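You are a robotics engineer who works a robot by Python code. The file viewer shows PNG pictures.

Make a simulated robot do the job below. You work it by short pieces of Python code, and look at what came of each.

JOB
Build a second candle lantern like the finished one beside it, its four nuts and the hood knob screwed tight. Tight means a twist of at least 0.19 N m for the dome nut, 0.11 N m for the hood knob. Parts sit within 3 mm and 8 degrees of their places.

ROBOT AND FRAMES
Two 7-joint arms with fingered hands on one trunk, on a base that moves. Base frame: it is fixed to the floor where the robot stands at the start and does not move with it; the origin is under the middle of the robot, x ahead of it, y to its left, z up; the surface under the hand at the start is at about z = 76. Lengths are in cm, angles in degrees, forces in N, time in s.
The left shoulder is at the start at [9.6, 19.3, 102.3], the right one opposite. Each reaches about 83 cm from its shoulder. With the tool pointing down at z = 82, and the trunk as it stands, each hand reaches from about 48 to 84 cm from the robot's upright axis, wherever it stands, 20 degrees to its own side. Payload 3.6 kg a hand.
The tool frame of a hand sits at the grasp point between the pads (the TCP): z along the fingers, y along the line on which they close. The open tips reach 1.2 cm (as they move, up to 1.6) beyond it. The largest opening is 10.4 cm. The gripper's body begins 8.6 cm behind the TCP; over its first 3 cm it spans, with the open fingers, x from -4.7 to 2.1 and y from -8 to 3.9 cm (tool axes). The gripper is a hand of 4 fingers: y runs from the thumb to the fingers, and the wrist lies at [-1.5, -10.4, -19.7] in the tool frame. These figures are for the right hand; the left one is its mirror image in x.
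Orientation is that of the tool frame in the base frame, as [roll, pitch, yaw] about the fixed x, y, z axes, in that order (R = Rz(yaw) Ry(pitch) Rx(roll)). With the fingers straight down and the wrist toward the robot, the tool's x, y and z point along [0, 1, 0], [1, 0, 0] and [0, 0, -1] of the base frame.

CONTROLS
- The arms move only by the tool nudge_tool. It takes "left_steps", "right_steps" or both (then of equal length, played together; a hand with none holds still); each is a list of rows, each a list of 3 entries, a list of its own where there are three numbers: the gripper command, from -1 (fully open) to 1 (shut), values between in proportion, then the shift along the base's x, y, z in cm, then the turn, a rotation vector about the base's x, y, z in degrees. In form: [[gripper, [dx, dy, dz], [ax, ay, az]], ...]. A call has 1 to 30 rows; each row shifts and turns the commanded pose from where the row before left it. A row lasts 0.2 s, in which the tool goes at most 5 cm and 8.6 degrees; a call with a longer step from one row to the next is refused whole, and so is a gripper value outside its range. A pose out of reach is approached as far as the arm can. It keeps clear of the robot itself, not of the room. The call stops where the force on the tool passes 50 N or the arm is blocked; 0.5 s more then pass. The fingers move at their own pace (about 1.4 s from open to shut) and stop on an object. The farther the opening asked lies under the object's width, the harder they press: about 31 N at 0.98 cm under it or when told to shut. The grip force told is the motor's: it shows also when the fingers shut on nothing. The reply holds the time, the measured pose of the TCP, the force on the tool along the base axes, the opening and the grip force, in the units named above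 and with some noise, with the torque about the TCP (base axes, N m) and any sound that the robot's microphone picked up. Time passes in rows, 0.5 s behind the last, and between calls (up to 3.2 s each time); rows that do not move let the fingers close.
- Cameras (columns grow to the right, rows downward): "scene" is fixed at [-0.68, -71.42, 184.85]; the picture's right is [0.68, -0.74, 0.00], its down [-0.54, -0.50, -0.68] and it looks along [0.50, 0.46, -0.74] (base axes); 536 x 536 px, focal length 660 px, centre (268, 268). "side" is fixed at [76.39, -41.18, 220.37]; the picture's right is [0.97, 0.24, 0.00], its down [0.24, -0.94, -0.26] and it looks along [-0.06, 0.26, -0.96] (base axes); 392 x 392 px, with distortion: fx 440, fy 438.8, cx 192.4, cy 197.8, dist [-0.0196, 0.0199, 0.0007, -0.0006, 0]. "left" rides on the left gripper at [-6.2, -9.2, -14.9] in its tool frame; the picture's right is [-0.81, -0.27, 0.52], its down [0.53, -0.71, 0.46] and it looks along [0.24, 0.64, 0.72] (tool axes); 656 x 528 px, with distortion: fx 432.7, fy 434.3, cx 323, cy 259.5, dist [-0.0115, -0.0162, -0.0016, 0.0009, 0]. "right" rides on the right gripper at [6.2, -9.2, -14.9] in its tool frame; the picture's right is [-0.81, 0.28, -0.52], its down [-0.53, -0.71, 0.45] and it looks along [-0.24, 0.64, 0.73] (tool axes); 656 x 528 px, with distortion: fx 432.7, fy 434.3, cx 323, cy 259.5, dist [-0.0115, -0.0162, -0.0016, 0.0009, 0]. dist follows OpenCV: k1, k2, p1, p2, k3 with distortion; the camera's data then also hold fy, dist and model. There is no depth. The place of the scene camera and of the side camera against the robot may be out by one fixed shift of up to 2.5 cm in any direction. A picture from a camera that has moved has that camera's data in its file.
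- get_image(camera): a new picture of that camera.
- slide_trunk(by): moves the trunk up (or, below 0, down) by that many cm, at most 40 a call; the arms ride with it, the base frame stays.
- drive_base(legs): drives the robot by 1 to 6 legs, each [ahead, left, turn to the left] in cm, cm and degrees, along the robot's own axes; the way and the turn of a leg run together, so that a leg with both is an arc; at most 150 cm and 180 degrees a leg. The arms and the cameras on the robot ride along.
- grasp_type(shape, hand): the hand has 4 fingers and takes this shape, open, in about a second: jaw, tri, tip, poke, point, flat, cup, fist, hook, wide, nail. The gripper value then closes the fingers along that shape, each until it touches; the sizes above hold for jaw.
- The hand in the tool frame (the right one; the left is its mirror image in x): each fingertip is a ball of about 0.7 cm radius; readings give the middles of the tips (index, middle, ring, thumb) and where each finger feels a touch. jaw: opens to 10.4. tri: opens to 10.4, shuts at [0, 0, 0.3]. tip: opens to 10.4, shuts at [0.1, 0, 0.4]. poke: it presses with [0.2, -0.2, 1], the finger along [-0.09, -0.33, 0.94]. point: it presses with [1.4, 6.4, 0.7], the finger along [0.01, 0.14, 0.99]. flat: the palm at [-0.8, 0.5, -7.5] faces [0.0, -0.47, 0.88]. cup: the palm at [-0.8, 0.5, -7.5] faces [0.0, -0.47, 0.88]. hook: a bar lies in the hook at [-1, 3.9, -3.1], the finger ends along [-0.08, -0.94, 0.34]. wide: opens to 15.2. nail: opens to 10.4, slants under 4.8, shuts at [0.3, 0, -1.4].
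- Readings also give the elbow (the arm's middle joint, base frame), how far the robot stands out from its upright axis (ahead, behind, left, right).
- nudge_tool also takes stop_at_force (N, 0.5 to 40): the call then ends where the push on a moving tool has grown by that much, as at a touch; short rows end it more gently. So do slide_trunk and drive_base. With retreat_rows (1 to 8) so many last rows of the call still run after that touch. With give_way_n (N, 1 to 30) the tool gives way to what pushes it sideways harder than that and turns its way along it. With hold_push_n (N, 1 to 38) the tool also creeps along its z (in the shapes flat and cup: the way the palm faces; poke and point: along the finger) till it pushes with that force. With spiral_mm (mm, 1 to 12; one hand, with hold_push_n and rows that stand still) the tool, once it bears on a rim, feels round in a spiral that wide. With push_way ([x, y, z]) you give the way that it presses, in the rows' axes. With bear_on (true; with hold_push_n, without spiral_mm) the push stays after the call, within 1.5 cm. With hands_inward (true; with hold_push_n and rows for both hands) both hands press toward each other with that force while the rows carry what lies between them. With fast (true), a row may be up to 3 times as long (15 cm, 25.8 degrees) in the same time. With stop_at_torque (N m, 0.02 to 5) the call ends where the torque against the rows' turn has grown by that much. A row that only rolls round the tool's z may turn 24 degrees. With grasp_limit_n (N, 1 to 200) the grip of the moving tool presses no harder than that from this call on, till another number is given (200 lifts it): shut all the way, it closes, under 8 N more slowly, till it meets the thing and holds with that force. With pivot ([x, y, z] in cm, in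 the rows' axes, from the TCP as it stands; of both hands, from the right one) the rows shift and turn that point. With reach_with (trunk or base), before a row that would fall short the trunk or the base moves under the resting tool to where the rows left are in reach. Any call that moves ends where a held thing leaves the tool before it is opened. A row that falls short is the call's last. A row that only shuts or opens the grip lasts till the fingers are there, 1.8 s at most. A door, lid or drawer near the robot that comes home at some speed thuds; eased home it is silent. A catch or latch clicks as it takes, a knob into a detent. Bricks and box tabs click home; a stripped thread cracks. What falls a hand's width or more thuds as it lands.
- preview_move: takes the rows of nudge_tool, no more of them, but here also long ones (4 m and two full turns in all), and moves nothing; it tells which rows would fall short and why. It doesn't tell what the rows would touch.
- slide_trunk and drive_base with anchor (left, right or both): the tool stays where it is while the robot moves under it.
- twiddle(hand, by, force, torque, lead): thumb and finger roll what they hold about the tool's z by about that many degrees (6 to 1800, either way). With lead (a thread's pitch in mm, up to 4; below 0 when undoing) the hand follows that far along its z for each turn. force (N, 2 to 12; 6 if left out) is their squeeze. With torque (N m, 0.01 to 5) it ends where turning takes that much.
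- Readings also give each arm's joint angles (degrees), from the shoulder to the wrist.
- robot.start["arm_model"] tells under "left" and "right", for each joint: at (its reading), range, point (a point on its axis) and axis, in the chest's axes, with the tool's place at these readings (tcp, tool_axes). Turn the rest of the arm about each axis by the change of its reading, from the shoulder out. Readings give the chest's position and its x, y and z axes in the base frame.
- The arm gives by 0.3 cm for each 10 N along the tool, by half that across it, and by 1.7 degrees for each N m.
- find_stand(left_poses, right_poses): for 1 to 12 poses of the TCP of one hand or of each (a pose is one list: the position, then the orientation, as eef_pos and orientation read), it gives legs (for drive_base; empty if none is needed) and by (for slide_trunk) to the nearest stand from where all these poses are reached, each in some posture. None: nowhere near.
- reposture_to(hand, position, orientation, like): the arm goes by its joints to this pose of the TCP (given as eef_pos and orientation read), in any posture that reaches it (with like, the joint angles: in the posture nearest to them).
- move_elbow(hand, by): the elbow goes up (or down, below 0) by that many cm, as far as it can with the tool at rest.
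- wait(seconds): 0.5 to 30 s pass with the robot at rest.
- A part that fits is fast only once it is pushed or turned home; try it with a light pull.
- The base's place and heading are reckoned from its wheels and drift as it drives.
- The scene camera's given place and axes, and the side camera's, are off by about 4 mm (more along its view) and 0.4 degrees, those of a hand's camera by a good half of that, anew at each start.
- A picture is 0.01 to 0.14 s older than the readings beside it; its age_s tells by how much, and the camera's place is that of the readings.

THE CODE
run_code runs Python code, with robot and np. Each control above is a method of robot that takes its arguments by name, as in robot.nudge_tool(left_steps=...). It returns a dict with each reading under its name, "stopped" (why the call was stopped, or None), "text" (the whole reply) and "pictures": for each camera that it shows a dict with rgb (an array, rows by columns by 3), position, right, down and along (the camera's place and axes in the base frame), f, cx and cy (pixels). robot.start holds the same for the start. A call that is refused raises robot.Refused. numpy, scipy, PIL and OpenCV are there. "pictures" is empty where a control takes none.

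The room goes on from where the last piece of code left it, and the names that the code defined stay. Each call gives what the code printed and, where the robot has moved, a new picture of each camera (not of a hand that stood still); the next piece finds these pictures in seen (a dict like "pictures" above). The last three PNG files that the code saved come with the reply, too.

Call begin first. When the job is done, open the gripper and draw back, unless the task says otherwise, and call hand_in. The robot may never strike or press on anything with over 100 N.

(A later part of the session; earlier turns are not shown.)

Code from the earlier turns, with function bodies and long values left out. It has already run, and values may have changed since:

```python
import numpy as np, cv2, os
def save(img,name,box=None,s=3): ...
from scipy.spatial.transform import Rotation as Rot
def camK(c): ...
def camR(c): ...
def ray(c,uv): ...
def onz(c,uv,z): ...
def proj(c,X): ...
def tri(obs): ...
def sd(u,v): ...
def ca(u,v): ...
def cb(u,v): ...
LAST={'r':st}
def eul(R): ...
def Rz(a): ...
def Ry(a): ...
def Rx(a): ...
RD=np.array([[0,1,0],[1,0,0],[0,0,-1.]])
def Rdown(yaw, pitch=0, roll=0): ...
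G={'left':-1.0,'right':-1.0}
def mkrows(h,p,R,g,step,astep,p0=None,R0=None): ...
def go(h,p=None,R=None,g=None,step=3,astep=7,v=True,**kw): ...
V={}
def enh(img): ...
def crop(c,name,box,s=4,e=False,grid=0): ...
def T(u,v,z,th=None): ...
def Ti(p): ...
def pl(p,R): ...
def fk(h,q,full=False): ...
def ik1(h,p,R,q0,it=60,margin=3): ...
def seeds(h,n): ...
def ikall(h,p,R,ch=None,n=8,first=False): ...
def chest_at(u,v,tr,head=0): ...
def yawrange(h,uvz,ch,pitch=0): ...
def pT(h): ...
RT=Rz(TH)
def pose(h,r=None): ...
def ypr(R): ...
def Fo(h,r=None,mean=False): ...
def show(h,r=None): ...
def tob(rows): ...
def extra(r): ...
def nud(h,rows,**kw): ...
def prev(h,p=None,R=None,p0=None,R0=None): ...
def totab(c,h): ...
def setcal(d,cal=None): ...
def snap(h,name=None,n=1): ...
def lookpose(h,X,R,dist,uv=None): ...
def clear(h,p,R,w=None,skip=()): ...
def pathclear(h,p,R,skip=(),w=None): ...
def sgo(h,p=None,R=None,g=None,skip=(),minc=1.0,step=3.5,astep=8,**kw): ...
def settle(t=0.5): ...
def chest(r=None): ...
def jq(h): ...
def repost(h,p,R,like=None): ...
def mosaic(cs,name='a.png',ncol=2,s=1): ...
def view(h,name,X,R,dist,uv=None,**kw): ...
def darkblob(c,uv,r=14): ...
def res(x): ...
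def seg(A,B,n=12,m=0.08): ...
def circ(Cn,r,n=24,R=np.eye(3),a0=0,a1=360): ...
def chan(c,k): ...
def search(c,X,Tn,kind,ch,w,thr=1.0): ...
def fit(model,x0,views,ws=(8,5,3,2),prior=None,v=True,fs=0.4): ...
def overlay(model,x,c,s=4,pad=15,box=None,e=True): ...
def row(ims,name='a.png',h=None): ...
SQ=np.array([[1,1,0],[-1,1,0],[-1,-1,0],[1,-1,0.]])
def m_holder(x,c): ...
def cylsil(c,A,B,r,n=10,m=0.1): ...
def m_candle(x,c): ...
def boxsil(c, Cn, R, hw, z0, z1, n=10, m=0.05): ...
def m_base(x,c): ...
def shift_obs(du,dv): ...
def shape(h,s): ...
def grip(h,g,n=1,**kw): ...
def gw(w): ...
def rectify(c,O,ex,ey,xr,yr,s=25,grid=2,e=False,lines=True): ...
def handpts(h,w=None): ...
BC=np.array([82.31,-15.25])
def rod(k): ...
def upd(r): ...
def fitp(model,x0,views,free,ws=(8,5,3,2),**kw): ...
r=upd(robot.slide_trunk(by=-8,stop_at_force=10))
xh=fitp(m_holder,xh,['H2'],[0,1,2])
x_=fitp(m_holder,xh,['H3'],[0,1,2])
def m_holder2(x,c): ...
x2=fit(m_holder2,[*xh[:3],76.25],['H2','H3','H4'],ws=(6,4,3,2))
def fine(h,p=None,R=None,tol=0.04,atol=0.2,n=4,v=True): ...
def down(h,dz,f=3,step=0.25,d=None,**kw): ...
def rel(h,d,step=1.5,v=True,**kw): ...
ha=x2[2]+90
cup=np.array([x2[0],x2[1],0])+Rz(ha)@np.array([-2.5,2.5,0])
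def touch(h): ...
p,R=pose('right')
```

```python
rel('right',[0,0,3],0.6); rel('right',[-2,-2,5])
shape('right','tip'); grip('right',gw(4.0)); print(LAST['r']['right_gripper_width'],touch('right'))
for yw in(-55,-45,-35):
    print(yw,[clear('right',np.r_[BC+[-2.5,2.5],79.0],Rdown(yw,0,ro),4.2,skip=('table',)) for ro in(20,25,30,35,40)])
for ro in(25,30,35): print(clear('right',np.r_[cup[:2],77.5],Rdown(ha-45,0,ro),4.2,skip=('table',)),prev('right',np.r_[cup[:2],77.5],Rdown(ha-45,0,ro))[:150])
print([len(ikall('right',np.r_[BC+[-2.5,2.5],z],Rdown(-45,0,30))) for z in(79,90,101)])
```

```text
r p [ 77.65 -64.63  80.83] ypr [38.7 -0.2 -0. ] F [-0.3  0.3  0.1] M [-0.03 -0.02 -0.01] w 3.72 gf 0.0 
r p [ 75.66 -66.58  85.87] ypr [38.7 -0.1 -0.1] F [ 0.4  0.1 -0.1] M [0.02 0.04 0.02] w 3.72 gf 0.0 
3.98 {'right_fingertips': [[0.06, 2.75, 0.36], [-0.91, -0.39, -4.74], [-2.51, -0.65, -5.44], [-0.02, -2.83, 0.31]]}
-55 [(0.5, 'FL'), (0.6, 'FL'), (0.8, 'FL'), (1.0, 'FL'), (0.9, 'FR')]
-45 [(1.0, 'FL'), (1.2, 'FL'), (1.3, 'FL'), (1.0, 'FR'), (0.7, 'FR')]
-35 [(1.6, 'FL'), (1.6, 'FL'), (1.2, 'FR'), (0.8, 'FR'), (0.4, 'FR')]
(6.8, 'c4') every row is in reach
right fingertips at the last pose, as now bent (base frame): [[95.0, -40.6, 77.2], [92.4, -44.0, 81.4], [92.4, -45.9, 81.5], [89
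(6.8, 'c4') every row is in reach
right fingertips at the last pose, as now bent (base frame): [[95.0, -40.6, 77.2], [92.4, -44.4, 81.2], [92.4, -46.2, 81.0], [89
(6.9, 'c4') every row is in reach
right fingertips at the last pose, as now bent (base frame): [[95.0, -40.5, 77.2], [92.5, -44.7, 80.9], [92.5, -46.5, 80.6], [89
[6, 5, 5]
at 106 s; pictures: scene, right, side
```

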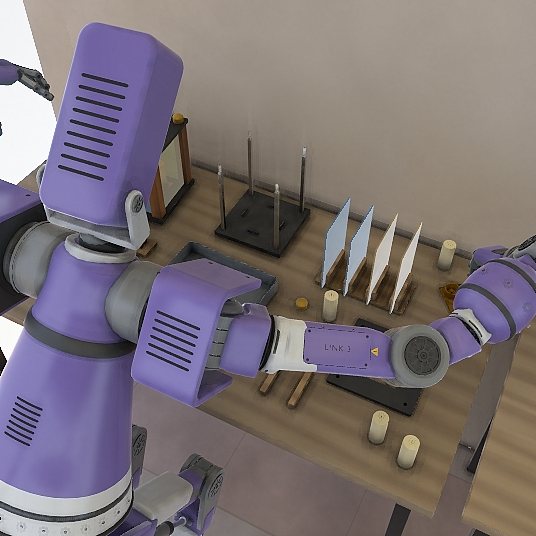

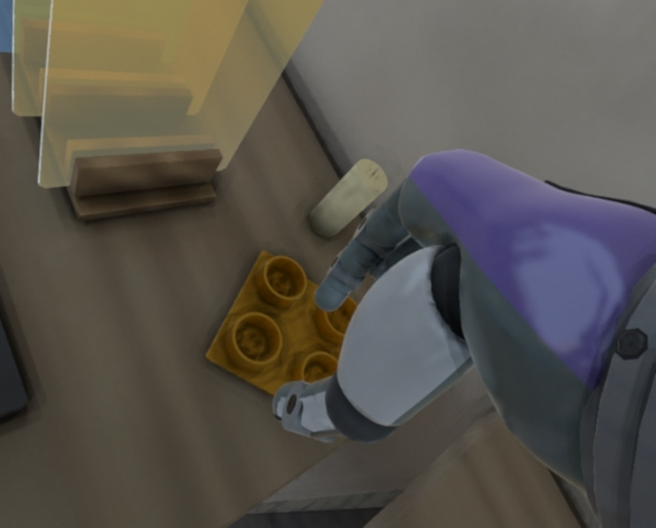

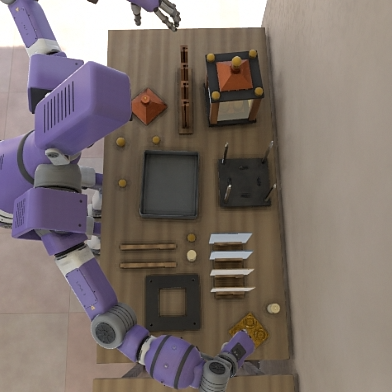

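```python
for cupo,yws,ros in(([-2.5,-2.5],(25,35,45,55),(-15,-20,-25,-30,-35,-40,-45)),([-2.5,2.5],(-45,-35,-25),(10,15,20,25,30))):
  for pi in(0,6):
    for yw in yws:
        print(cupo,pi,yw,[clear('right',np.r_[BC+cupo,79.0],Rdown(yw,pi,ro),4.0,skip=('table',)) for ro in ros])
```

```text
[-2.5, -2.5] 0 25 [(0.4, 'FR'), (1.6, 'FR'), (2.3, 'FR'), (2.3, 'FR'), (2.3, 'FR'), (2.2, 'FL'), (1.6, 'FL')]
[-2.5, -2.5] 0 35 [(-0.6, 'FR'), (0.6, 'FR'), (1.7, 'FR'), (1.8, 'FR'), (1.9, 'FR'), (1.9, 'FR'), (1.9, 'FL')]
[-2.5, -2.5] 0 45 [(-1.7, 'FR'), (-0.5, 'FR'), (0.6, 'FR'), (1.4, 'FR'), (1.5, 'FR'), (1.5, 'FR'), (1.5, 'FR')]
[-2.5, -2.5] 0 55 [(-2.7, 'FR'), (-1.6, 'FR'), (-0.4, 'FR'), (0.7, 'FR'), (1.2, 'FR'), (1.2, 'FR'), (1.2, 'FR')]
[-2.5, -2.5] 6 25 [(0.7, 'FR'), (1.7, 'FR'), (2.2, 'FR'), (2.3, 'FR'), (2.3, 'FR'), (2.3, 'FR'), (1.8, 'FL')]
[-2.5, -2.5] 6 35 [(-0.3, 'FR'), (0.8, 'FR'), (1.7, 'FR'), (1.8, 'FR'), (1.8, 'FR'), (1.9, 'FR'), (2.0, 'FR')]
[-2.5, -2.5] 6 45 [(-1.2, 'FR'), (-0.2, 'FR'), (0.8, 'FR'), (1.3, 'FR'), (1.4, 'FR'), (1.4, 'FR'), (1.5, 'FR')]
[-2.5, -2.5] 6 55 [(-2.0, 'FR'), (-1.0, 'FR'), (-0.2, 'FR'), (0.6, 'FR'), (1.0, 'FR'), (1.2, 'FR'), (1.2, 'FR')]
[-2.5, 2.5] 0 -45 [(-0.1, 'FL'), (0.8, 'FL'), (1.0, 'FL'), (1.3, 'FL'), (1.3, 'FR')]
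[-2.5, 2.5] 0 -35 [(0.9, 'FL'), (1.3, 'FL'), (1.6, 'FL'), (1.7, 'FL'), (1.2, 'FR')]
[-2.5, 2.5] 0 -25 [(1.5, 'FL'), (1.8, 'FL'), (2.0, 'FR'), (1.3, 'FR'), (0.7, 'FR')]
[-2.5, 2.5] 6 -45 [(-0.0, 'FL'), (0.3, 'FL'), (0.7, 'FL'), (1.0, 'FL'), (1.2, 'FL')]
[-2.5, 2.5] 6 -35 [(0.5, 'FL'), (1.0, 'FL'), (1.4, 'FL'), (1.6, 'FL'), (1.6, 'FR')]
[-2.5, 2.5] 6 -25 [(1.2, 'FL'), (1.8, 'FL'), (2.0, 'FL'), (1.5, 'FR'), (0.9, 'FR')]
at 106 s; pictures: none, as the robot has not moved
```

```python
TIP=np.array([0.02,-0.04,0.33])
Rg=Rdown(ha-35,0,23)
sgo('right',np.r_[cup[:2]+[-1,-2],85]-Rg@TIP,Rg,step=2); settle(); snap('right','H2',2)
x3=fitp(m_holder2,x2,['H2'],[0,1,2],ws=(6,4,3,2))
ha=x3[2]+90; cup=np.array([x3[0],x3[1],0])+Rz(ha)@np.array([-2.5,2.5,0]); print(ha,cup)
sgo('right',np.r_[cup[:2],79.6]-Rg@TIP,Rg,step=1.5); fine('right',np.r_[cup[:2],79.6]-Rg@TIP,Rg,tol=0.08); snap('right','H3',2)
x4=fitp(m_holder2,x3,['H3'],[0,1,2],ws=(6,4,3,2))
row([overlay(m_holder2,x4,n,3) for n in ['H2','H3']],h=500)
```

```text
r p [ 77.03 -66.48  85.25] ypr [ 3.8  0.3 23.2] F [-0.2 -0.4 -0.1] M [0.02 0.03 0.  ] w 3.95 gf 0.0 
fit [ 81.4  -64.95 -51.22] n 110 med 0.11 inl 0.94
38.77996407329879 [ 77.88 -64.56   0.  ]
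r p [ 78.02 -64.59  79.96] ypr [ 3.8 -0.2 22.9] F [-0.4 -0.8  0. ] M [ 0.   -0.02  0.  ] w 3.95 gf 0.0 
r p [ 77.91 -64.69  79.92] ypr [ 3.6  0.1 23. ] F [1.  0.5 0.6] M [0.   0.   0.02] w 3.95 gf 0.0 
fit [ 81.48 -64.91 -51.23] n 89 med 0.22 inl 0.87
at 111 s; pictures: scene, right, side, a.png
```

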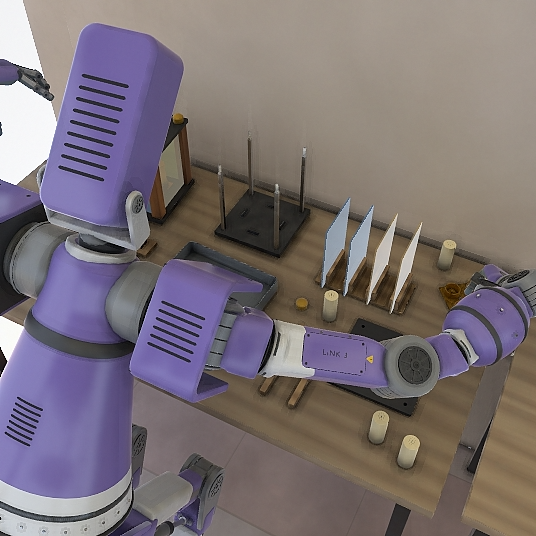

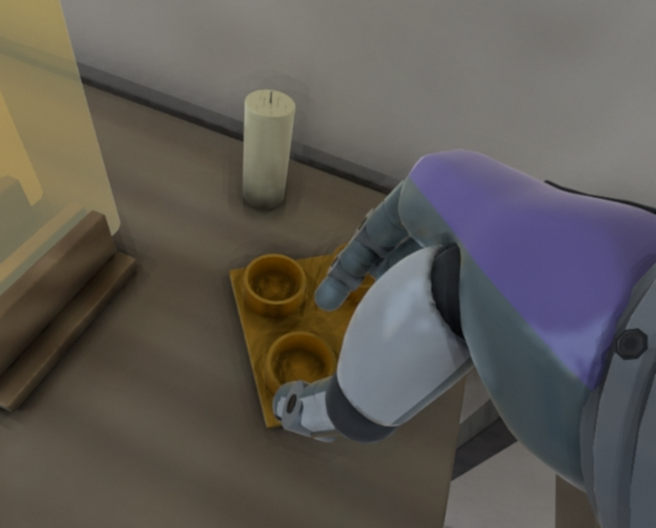

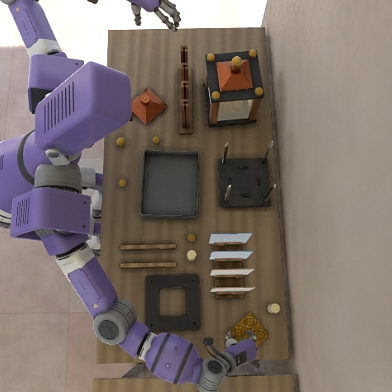

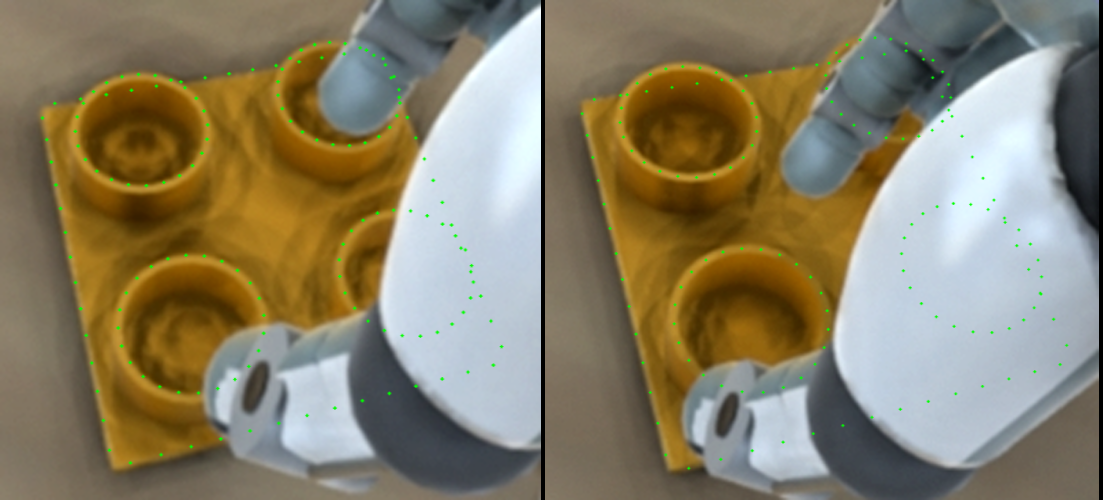

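```python
def show(h,r=None):
    r=r or LAST['r']; p,R=pose(h,r)
    print(h[0],'p',p,'ypr',ypr(R).round(1),'F',Fo(h,r,True).round(1),'M',(RT.T@np.array(r[h+'_moment'])).round(2),'w',r[h+'_gripper_width'],'gf',r[h+'_finger_force'],('touch '+str(r[h+'_touch'])) if h+'_touch' in r else '')
r=down('right',2.9,2.5,0.2)
p,R=pose('right'); print('tip z',(p+R@TIP)[2])
if (p+R@TIP)[2]<77.45:
    if r['stopped']: rel('right',[0,0,0.1])
    grip('right',1.0,grasp_limit_n=18); show('right')
    snap('right','H5'); rel('right',[0,0,2.5],0.6); settle(); show('right'); snap('right','H6')
    row([crop(V['H5'],None,(220,210,440,470),3,True),crop(V['H6'],None,(220,210,440,470),3,True)])
```

```text
>> stopped in row 15 (right hand): the force on the tool changed by as much as was asked; the commanded pose now lies on the row's line, as far along as the tool got
r p [ 77.84 -64.82  77.54] ypr [ 3.5  0.2 23. ] F [-0.3  0.5  0.7] M [ 0.01 -0.02  0.03] w 4.02 gf 0.1 touch [[-0.45, 2.78, 1.1], None, None, None]
tip z 77.24392134511778
r p [ 77.85 -64.82  77.55] ypr [ 3.5  0.2 23. ] F [0.4 0.5 0.6] M [ 0.02 -0.01  0.  ] w 3.97 gf 0.1 
r p [ 77.84 -64.86  77.52] ypr [ 3.6  0.1 23. ] F [0.3 0.2 0.6] M [0.   0.05 0.01] w 2.93 gf 7.5 touch [[0.08, 1.65, 0.4], None, None, [0.14, -1.6, 0.28]]
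   >> stopped in row 5 (right hand): the held thing left the tool; the commanded pose is now the measured one
r p [ 77.7  -64.8   79.19] ypr [ 3.5  0.2 23. ] F [1.2 0.4 0. ] M [ 0.   -0.02  0.  ] w 1.08 gf 0.1 
r p [ 77.69 -64.8   79.19] ypr [ 3.5  0.2 23. ] F [-0.1  0.1 -0. ] M [ 0.    0.01 -0.02] w 0.0 gf 7.9
at 118 s; pictures: scene, right, side, a.png
```

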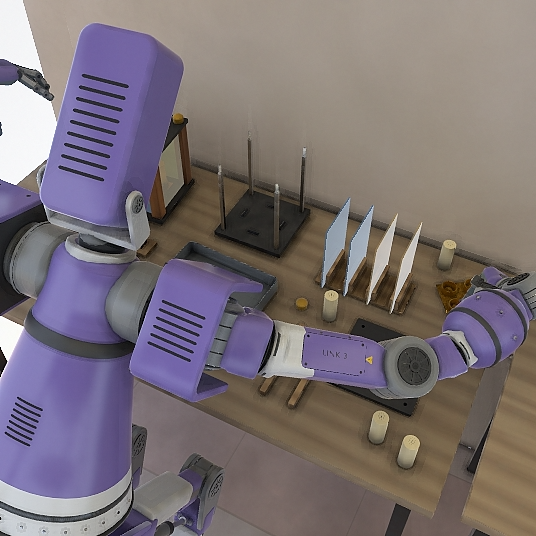

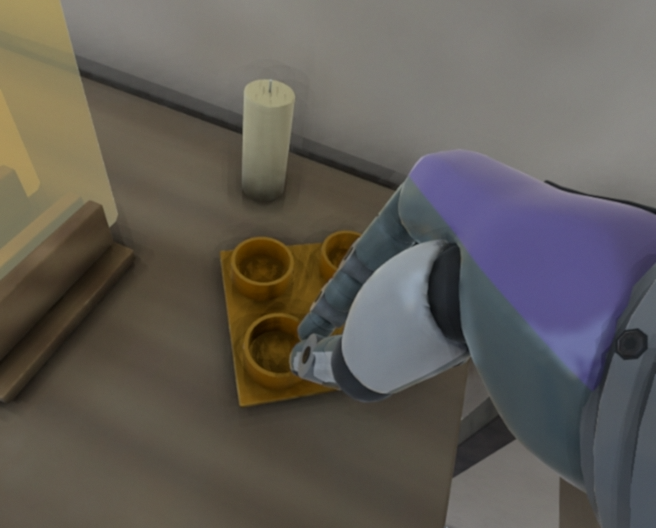

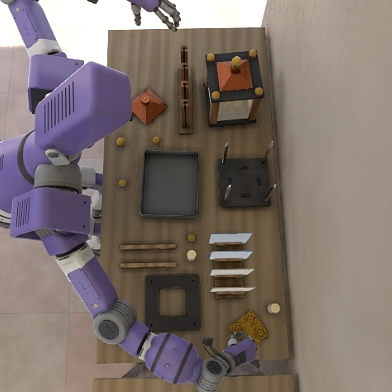

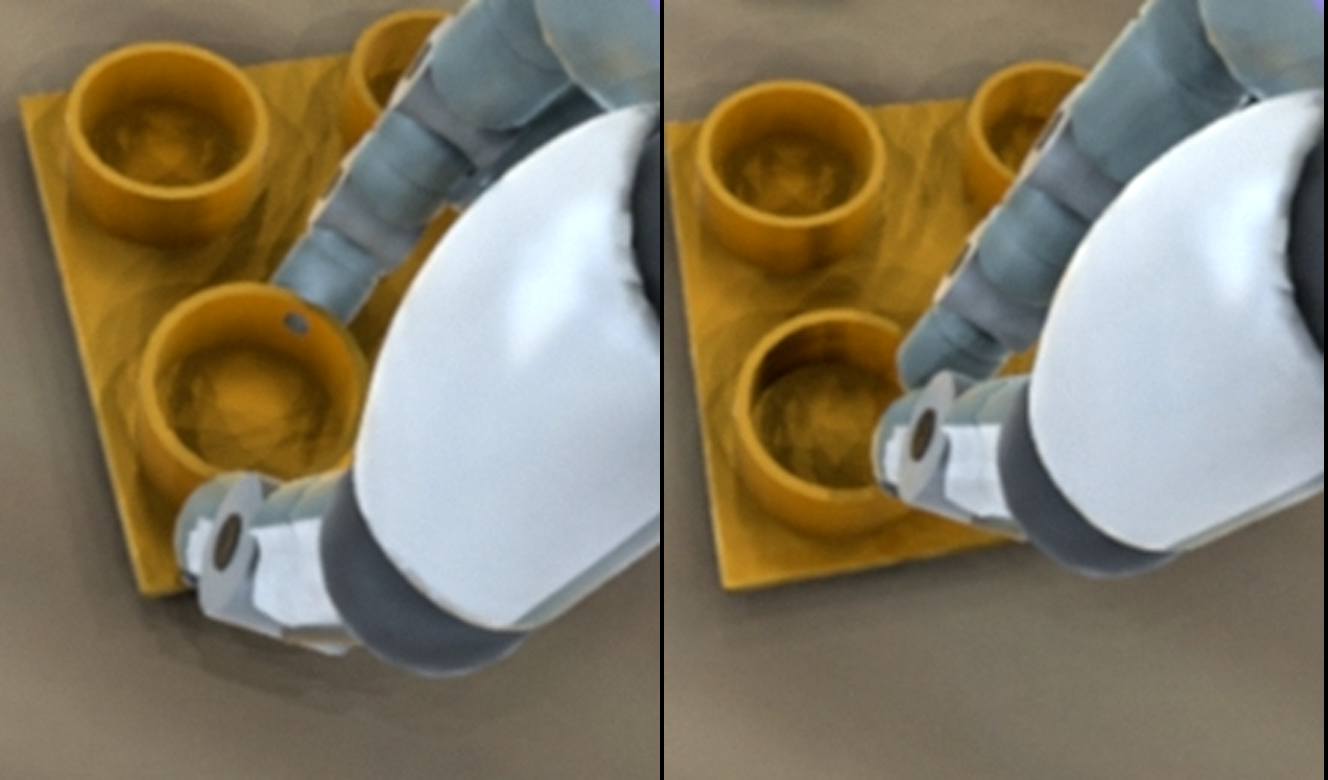

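```python
rel('right',[0,0,5])
grip('right',1.0,grasp_limit_n=200); settle(); show('right')
shape('right','tri'); grip('right',1.0); settle(); show('right'); grip('right',gw(9.2)); print(LAST['r']['right_gripper_width'],touch('right'))
for off,ros in(([0,2.5],(0,4,8,10,12,14)),([0,-2.5],(-6,-8,-10,-12,-14))):
  for pi in(0,3):
    for yw in(-5,0,5):
        print(off,pi,yw,[clear('right',np.r_[BC+off,79.0],Rdown(yw,pi,ro),8.3,skip=('table',)) for ro in ros])
settle(); snap('right','H2',2)
x3=fitp(m_holder2,x4+[0.3,0.6,0,0],['H2'],[0,1,2],ws=(12,8,4,3,2))
row([overlay(m_holder2,x3,'H2',3)])
```

```text
r p [ 77.76 -64.9   84.19] ypr [ 3.5  0.2 23. ] F [0.9 0.  0.6] M [-0.02  0.04 -0.03] w 0.0 gf 18.1 
r p [ 77.8  -64.86  84.18] ypr [ 3.5  0.2 23. ] F [-0.1 -0.2  0. ] M [ 0.06 -0.01  0.  ] w 0.21 gf 31.4 
r p [ 77.8  -64.86  84.19] ypr [ 3.5  0.2 23. ] F [ 0.3 -0.1  0.1] M [ 0.   -0.03  0.01] w 1.33 gf 0.0 
9.39 {'right_fingertips': [[0.87, 5.32, 0.36], [-0.81, 5.28, 0.31], [-2.44, -0.77, -5.54], [-0.07, -5.41, 0.34]]}
[0, 2.5] 0 -5 [(0.1, 'FL'), (0.2, 'FL'), (0.5, 'FL'), (0.5, 'FL'), (0.5, 'FL'), (0.6, 'FL')]
[0, 2.5] 0 0 [(0.4, 'FL'), (0.7, 'FL'), (0.8, 'FL'), (0.7, 'FR'), (0.1, 'FR'), (-0.3, 'FR')]
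[0, 2.5] 0 5 [(0.9, 'FL'), (1.3, 'FL'), (0.3, 'FR'), (-0.3, 'FR'), (-0.8, 'FR'), (-1.3, 'FR')]
[0, 2.5] 3 -5 [(0.5, 'FL'), (0.9, 'FL'), (1.3, 'FL'), (1.3, 'FL'), (1.4, 'FL'), (1.3, 'FR')]
[0, 2.5] 3 0 [(1.2, 'FL'), (1.4, 'FL'), (1.7, 'FL'), (1.2, 'FR'), (0.8, 'FR'), (0.3, 'FR')]
[0, 2.5] 3 5 [(1.6, 'FL'), (1.9, 'FR'), (0.7, 'FR'), (0.2, 'FR'), (-0.2, 'FR'), (-0.6, 'FR')]
[0, -2.5] 0 -5 [(0.1, 'FL'), (0.1, 'FL'), (0.0, 'FL'), (0.1, 'FL'), (0.2, 'FL')]
[0, -2.5] 0 0 [(0.6, 'FR'), (0.9, 'FL'), (0.8, 'FL'), (0.8, 'FL'), (0.9, 'FL')]
[0, -2.5] 0 5 [(0.1, 'FR'), (0.6, 'FR'), (1.0, 'FR'), (1.5, 'FR'), (1.7, 'FL')]
[0, -2.5] 3 -5 [(0.9, 'FL'), (0.8, 'FL'), (0.8, 'FL'), (0.8, 'FL'), (0.6, 'FL')]
[0, -2.5] 3 0 [(0.6, 'FR'), (1.1, 'FR'), (1.6, 'FR'), (1.6, 'FL'), (1.6, 'FL')]
[0, -2.5] 3 5 [(0.0, 'FR'), (0.5, 'FR'), (1.0, 'FR'), (1.4, 'FR'), (1.9, 'FR')]
fit [ 81.52 -64.05 -55.76] n 106 med 0.12 inl 0.92
at 129 s; pictures: scene, right, side, a.png
```

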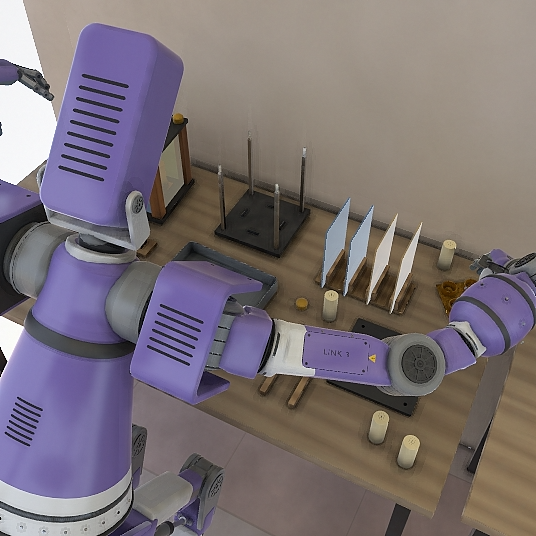

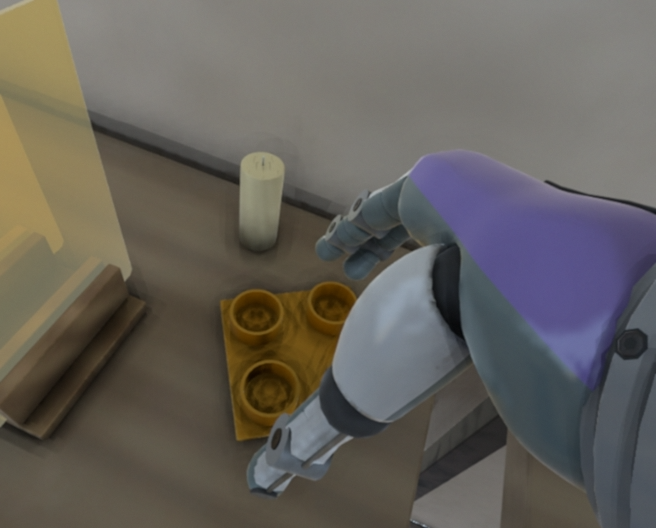

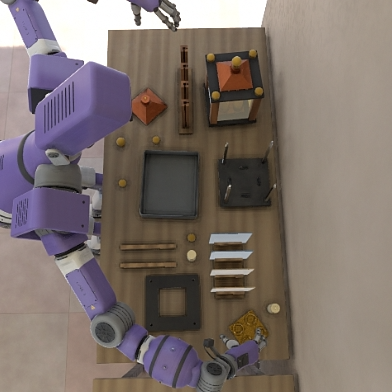

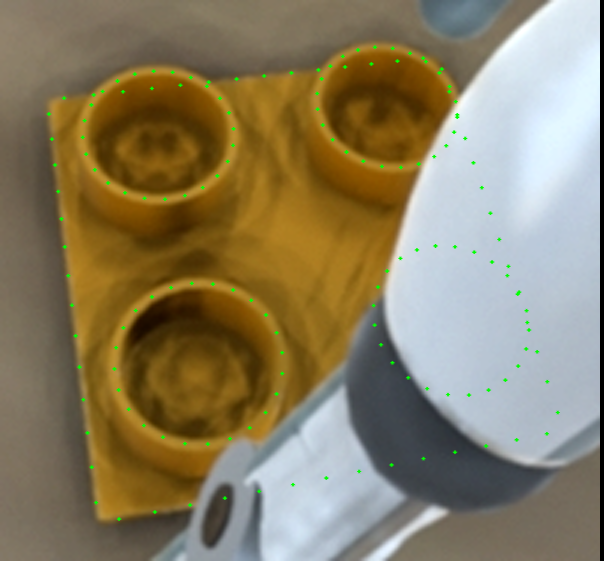

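```python
t0=LAST['r']['time_s']
r=grip('right',1.0); print(r['time_s']-t0,r['right_gripper_width'],r['right_finger_force'],r['right_fingertips'])
for i in range(5):
    r=settle(); print(round(r['time_s']-t0,1),r['right_gripper_width'],r['right_finger_force'],r['right_fingertips'])
r=grip('right',gw(9.2)); print(r['time_s']-t0,r['right_gripper_width'],r['right_finger_force'])
r=settle(); print(r['time_s']-t0,r['right_gripper_width'],r['right_finger_force'])
ha=x3[2]+90
mid=np.array([x3[0],x3[1],0])+Rz(ha)@np.array([0,2.5,0]); Rg=Rdown(ha,3,6)
print(mid,clear('right',np.r_[mid[:2],77.5],Rg,9.3,skip=('table',)),prev('right',np.r_[mid[:2],77.4],Rg)[:300])
```

```text
3.6999999999999886 0.01 2.9 [[0.94, 0.31, 0.38], [-0.89, 0.34, 0.38], [-2.44, -0.77, -5.54], [-0.03, -0.78, 0.21]]
4.3 0.01 31.0 [[0.97, 0.26, 0.39], [-0.95, -0.26, 0.2], [-2.51, -0.69, -5.72], [0.11, 0.11, -0.08]]
4.8 0.01 31.1 [[0.92, 0.2, 0.4], [-1.06, -0.44, -0.04], [-2.5, -0.62, -6.23], [0.11, 0.11, -0.08]]
5.3 0.01 31.0 [[0.92, 0.2, 0.4], [-1.06, -0.44, -0.04], [-2.47, -0.5, -6.63], [0.11, 0.11, -0.08]]
5.8 0.01 31.4 [[0.92, 0.2, 0.4], [-1.06, -0.44, -0.04], [-2.47, -0.5, -6.63], [0.11, 0.11, -0.08]]
6.3 0.01 31.1 [[0.92, 0.2, 0.4], [-1.06, -0.44, -0.04], [-2.47, -0.5, -6.63], [0.11, 0.11, -0.08]]
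7.199999999999989 9.01 0.1
7.799999999999983 9.04 0.1
[ 80.11 -61.98   0.  ] (0.6, 'c4') every row is in reach
right fingertips at the last pose, as now bent (base frame): [[96.4, -33.6, 77.5], [97.8, -34.8, 77.3], [95.4, -41.0, 82.7], [90.2, -42.4, 77.0]]
at 137 s; pictures: scene, right, side
```

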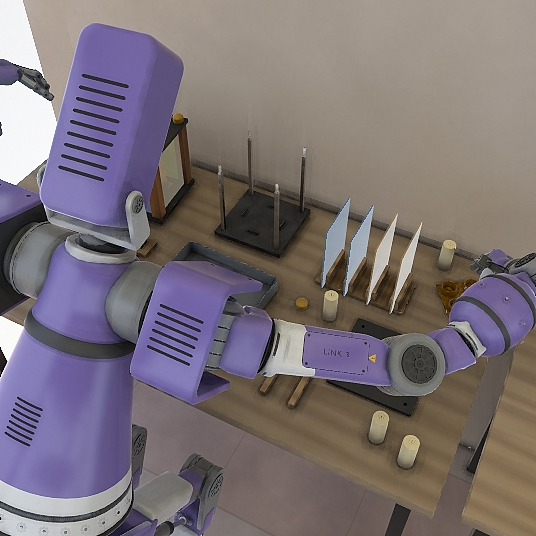

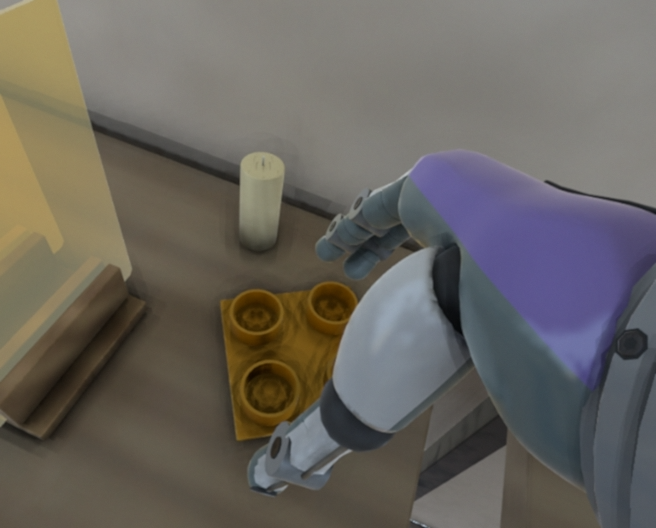

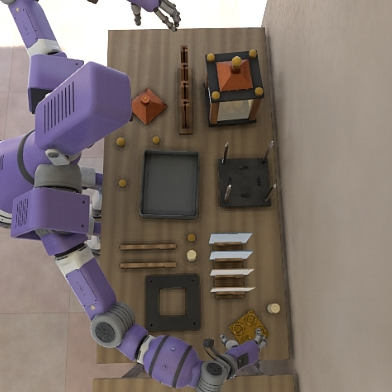

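```python
Rg=Rdown(ha+3,1.5,4); print(clear('right',np.r_[BC+[0,2.5],79.0],Rdown(3.4,1.5,4),8.3,skip=('table',)))
TRI=np.array([0.0,0.03,0.33])
sgo('right',np.r_[mid[:2]+[-1,-1],86]-Rg@TRI,Rg,step=2,minc=0.5); settle(); snap('right','H2',2)
x3=fitp(m_holder2,x3,['H2'],[0,1,2],ws=(6,4,3,2)); ha=x3[2]+90
mid=np.array([x3[0],x3[1],0])+Rz(ha)@np.array([0,2.5,0])
sgo('right',np.r_[mid[:2],79.6]-Rg@TRI,Rg,step=1.5,minc=0.3); fine('right',np.r_[mid[:2],79.6]-Rg@TRI,Rg,tol=0.08); snap('right','H3',2)
x4=fitp(m_holder2,x3,['H3'],[0,1,2],ws=(6,4,3,2))
r=down('right',2.7,2.5,0.2)
p,R=pose('right'); print('tip z',[(p+R@np.array(t))[2].round(2) for t in r['right_fingertips']])
snap('right','H5',2); x5=fitp(m_holder2,x3,['H5'],[0,1,2],ws=(6,4,3,2))
```

```text
(1.5, 'FL')
r p [ 79.   -62.97  86.53] ypr [37.5  1.5  3.9] F [ 0.6 -0.9  0.6] M [0.01 0.01 0.03] w 9.04 gf 0.1 
fit [ 81.46 -64.   -55.78] n 108 med 0.18 inl 0.93
r p [ 80.07 -61.89  79.94] ypr [37.3  1.5  4. ] F [ 0.1 -0.7  1.2] M [-0.04 -0.01 -0.04] w 9.04 gf 0.1 
r p [ 80.11 -62.12  80.13] ypr [37.3  1.5  4.1] F [-0.2 -0.3 -0.1] M [-0.03  0.01  0.  ] w 9.04 gf 0.1 
fit [ 81.51 -63.94 -55.53] n 100 med 0.37 inl 0.81
r p [ 80.31 -62.16  77.37] ypr [37.2  1.5  4.1] F [ 0.1  0.1 -0.5] M [0.01 0.01 0.01] w 9.04 gf 0.1 
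tip z [np.float64(77.15), np.float64(77.08), np.float64(82.65), np.float64(76.92)]
fit [ 81.53 -63.96 -55.77] n 98 med 0.58 inl 0.73
at 145 s; pictures: scene, right, side
```

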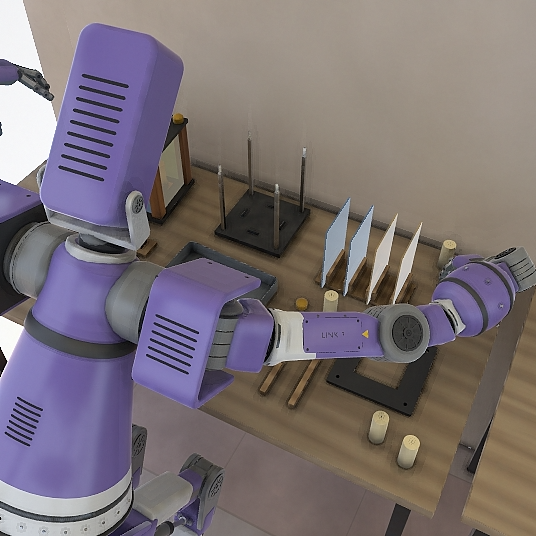

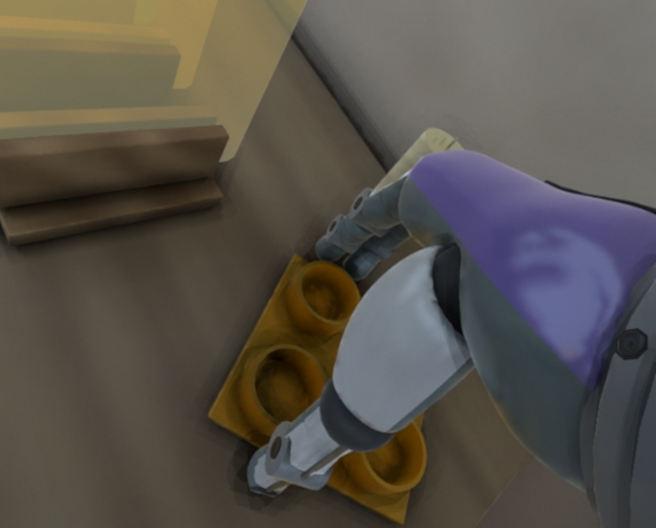

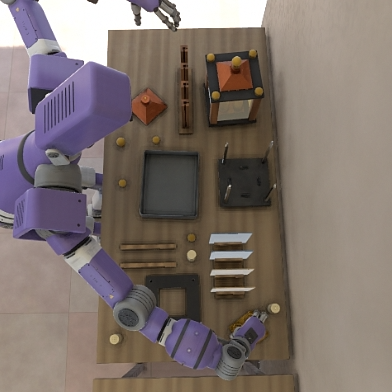

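```python
def close(h,lim=200,g=1.0,wait=1.0):
    grip(h,g,grasp_limit_n=lim); r=settle(wait); show(h); return r
mid=np.array([x5[0],x5[1],0])+Rz(x5[2]+90)@np.array([0,2.5,0])
fine('right',np.r_[mid[:2],77.1]-Rg@TRI,Rg,tol=0.07)
close('right',25); settle(); show('right'); snap('right','H5')
rel('right',[0,0,2],0.3); settle(1); show('right'); snap('right','H6')
row([crop(V['H5'],None,(190,210,440,528),2.5,True),crop(V['H6'],None,(190,210,440,528),2.5,True)])
```

```text
r p [ 79.98 -61.89  77.45] ypr [37.3  1.5  4. ] F [ 0.9 -0.   0.2] M [ 0.01  0.01 -0.03] w 9.04 gf 0.1 
r p [ 79.97 -61.91  77.49] ypr [37.3  1.5  4. ] F [-0.  -1.1  1.2] M [-0.01 -0.1   0.02] w 7.13 gf 25.1 touch [[0.76, 3.96, 0.34], [-0.93, 3.93, 0.56], None, [0.09, -3.94, 0.38]]
r p [ 79.98 -61.89  77.49] ypr [37.3  1.6  4. ] F [-0.2 -0.9  1.2] M [-0.04 -0.05  0.04] w 6.99 gf 24.8 touch [[0.77, 4.01, 0.42], [-1.01, 4.0, 0.61], None, [0.14, -3.86, 0.24]]
r p [ 80.25 -61.92  79.32] ypr [37.2  1.6  4.2] F [-0.5 -0.2 -2. ] M [0.04 0.01 0.  ] w 6.88 gf 25.6 touch [[0.77, 4.04, 0.39], [-0.69, 3.91, 0.43], None, [0.23, -3.86, 0.3]]
r p [ 80.26 -61.89  79.28] ypr [37.3  1.6  4.2] F [ 0.2  0.  -3.2] M [ 0.04  0.03 -0.01] w 6.9 gf 24.8 touch [[0.82, 4.02, 0.33], [-0.66, 3.85, 0.31], None, [0.19, -3.88, 0.33]]
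at 154 s; pictures: scene, right, side, a.png
```

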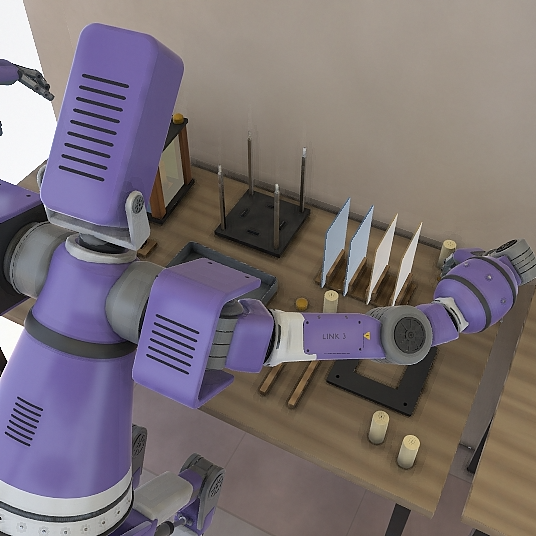

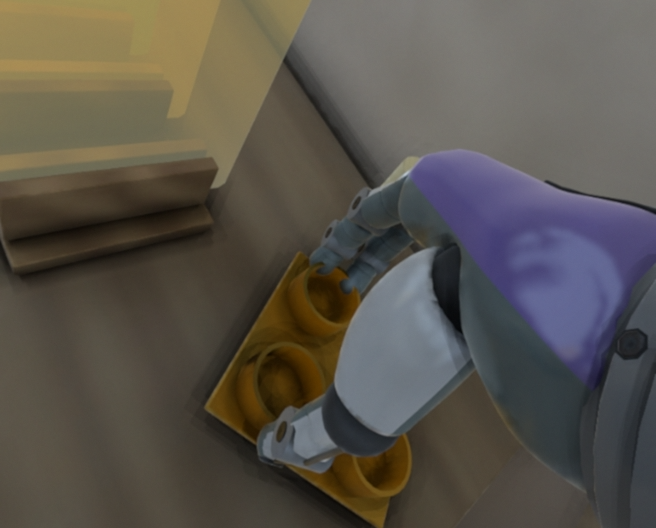

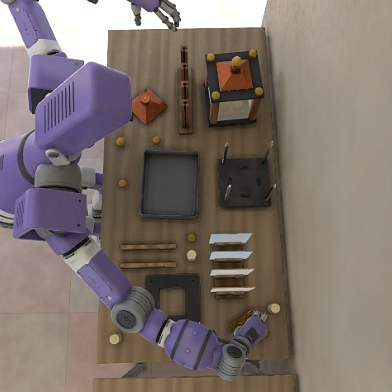

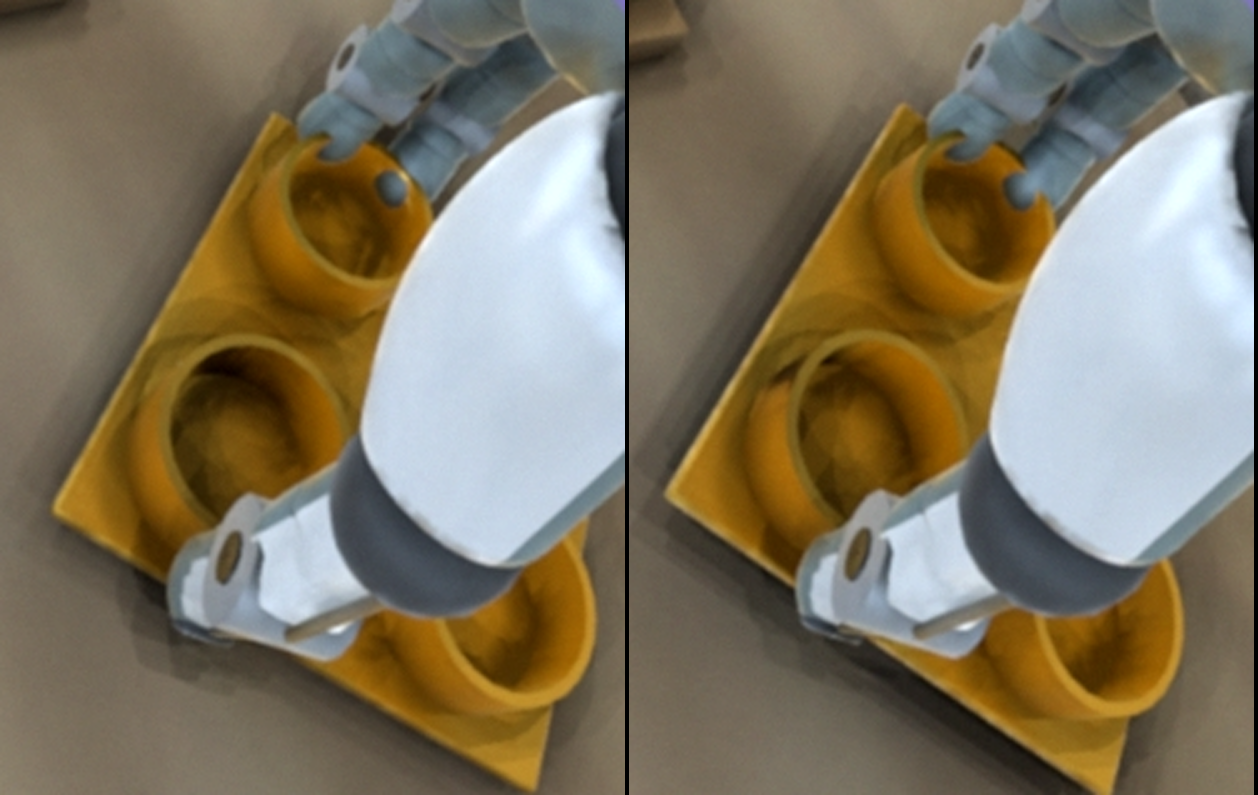

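```python
def m_holder6(x,c):
    R=Rdown(x[3],x[4],x[5])@RD.T; Cn=np.array(x[:3]); out=[]
    Q=Cn+SQ@R.T*4.61
    for i in range(4): out.append((seg(Q[i],Q[(i+1)%4],20,0.04),'edge','gold'))
    for i in range(4): out.append((circ(Cn+R@(SQ[i]*2.5+[0,0,1.5]),1.56,30,R),'ridge','gray'))
    return out
def goldmask(c,er=3):
    f=c['rgb'].astype(float); g=(f[...,2]<0.5*f[...,0])&(f[...,0]>40); hand=(f[...,2]>0.92*f[...,0])
    c['mask']=cv2.dilate(hand.astype(np.uint8),np.ones((2*er+1,2*er+1),np.uint8))>0
for n in('H5','H6'): goldmask(V[n])
y5=fit(m_holder6,[x5[0],x5[1],76.39,x5[2]+90,0,0],['H5'],ws=(12,8,5,3,2))
y6=fit(m_holder6,y5+[0.3,0,1.5,0,0,6],['H6'],ws=(12,8,5,3,2))
settle(2); show('right'); goldmask(snap('right','H7',2)); y7=fit(m_holder6,y6,['H7'],ws=(5,3,2))
row([overlay(m_holder6,y5,'H5',2.5),overlay(m_holder6,y7,'H7',2.5)])
```

```text
fit [ 81.73 -63.67  76.4   33.41  -0.43   0.43] n 90 med 0.23 inl 0.88
fit [ 81.22 -63.61  78.15  31.91  -1.53   8.43] n 92 med 0.21 inl 0.92
r p [ 80.26 -61.9   79.28] ypr [37.3  1.6  4.2] F [ 0.1 -0.2 -2.8] M [0.03 0.03 0.01] w 6.9 gf 25.1 touch [[0.83, 4.0, 0.36], [-0.72, 4.0, 0.37], None, [0.18, -3.87, 0.3]]
fit [ 81.21 -63.62  78.15  31.96  -1.41   8.45] n 92 med 0.23 inl 0.95
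at 156 s; pictures: scene, side, a.png
```

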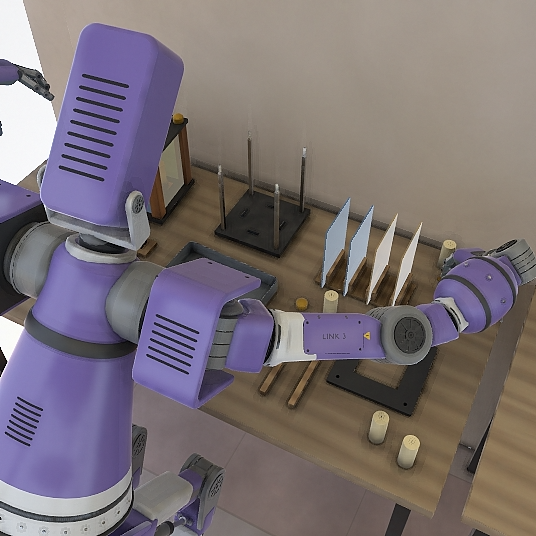

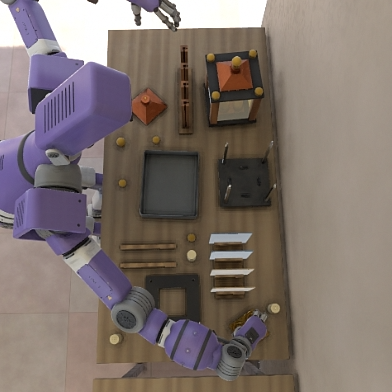

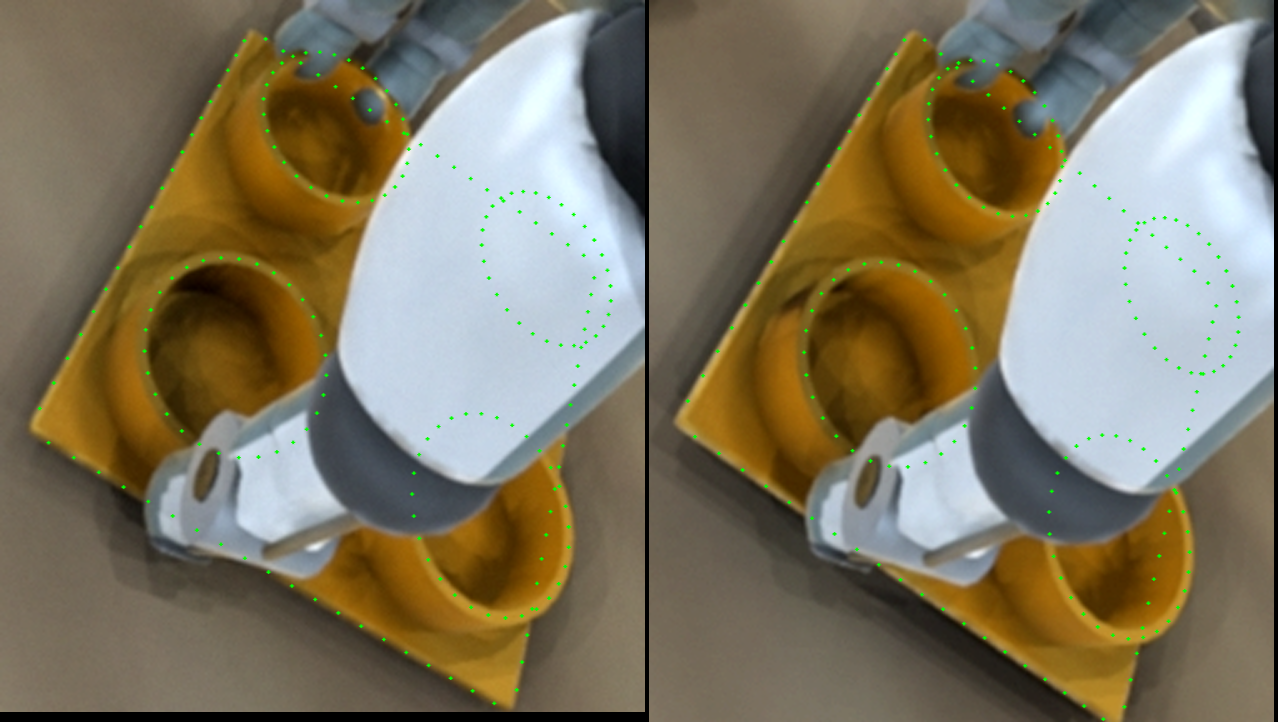

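```python
rel('right',[-1,-1,6],0.6,v=False); sgo('right',[74,-63,93],Rdown(20,3,2),step=1,astep=3)
r=upd(robot.slide_trunk(by=8)); print(r['stopped'],r['chest position']); show('right')
sgo('right',[70,-55,102],Rdown(10,3,2),step=1.2,astep=3)
sgo('right',[BC[0]-.3,BC[1]+2.3,102],Rdown(5,3,2),step=1.5,astep=3); settle(); show('right'); print(jq('right'))
goldmask(snap('right','H8',2))
```

```text
r p [ 73.98 -63.05  93.02] ypr [19.8  2.8  1.8] F [ 0.3  1.2 -2.8] M [ 0.07  0.03 -0.02] w 6.89 gf 25.0 touch [[0.73, 4.07, 0.38], [-0.53, 3.93, 0.43], None, [0.08, -3.92, 0.26]]
None [28.74, -7.46, 117.47]
r p [ 74.08 -63.25 100.93] ypr [19.9  2.9  1.8] F [-0.3  0.6 -3. ] M [ 0.06 -0.03  0.01] w 6.88 gf 25.0 touch [[0.87, 4.01, 0.38], [-0.64, 3.84, 0.42], None, [0.18, -3.97, 0.33]]
r p [ 69.85 -54.79 102.01] ypr [9.9 3.  2. ] F [-0.1  0.3 -2.8] M [ 0.05 -0.   -0.02] w 6.77 gf 24.6 touch [[0.67, 4.08, 0.45], [-0.68, 3.87, 0.44], None, [0.03, -3.85, 0.31]]
r p [ 82.01 -13.05 101.87] ypr [5.4 3.1 2.1] F [ 0.3  0.4 -2.3] M [ 0.07 -0.04  0.02] w 6.76 gf 25.1 touch [[0.81, 3.94, 0.36], [-0.65, 3.74, 0.45], None, [0.14, -3.89, 0.28]]
r p [ 82.   -13.09 101.88] ypr [5.4 3.1 2.1] F [ 0.2  0.4 -2.8] M [ 0.08 -0.    0.02] w 6.8 gf 25.3 touch [[0.82, 3.94, 0.43], [-0.72, 3.78, 0.39], None, [0.03, -3.94, 0.31]]
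[ 97.3  11.3 -51.7  88.8  32.7 -94.7  48.4]
at 172 s; pictures: scene, right, left, side
```

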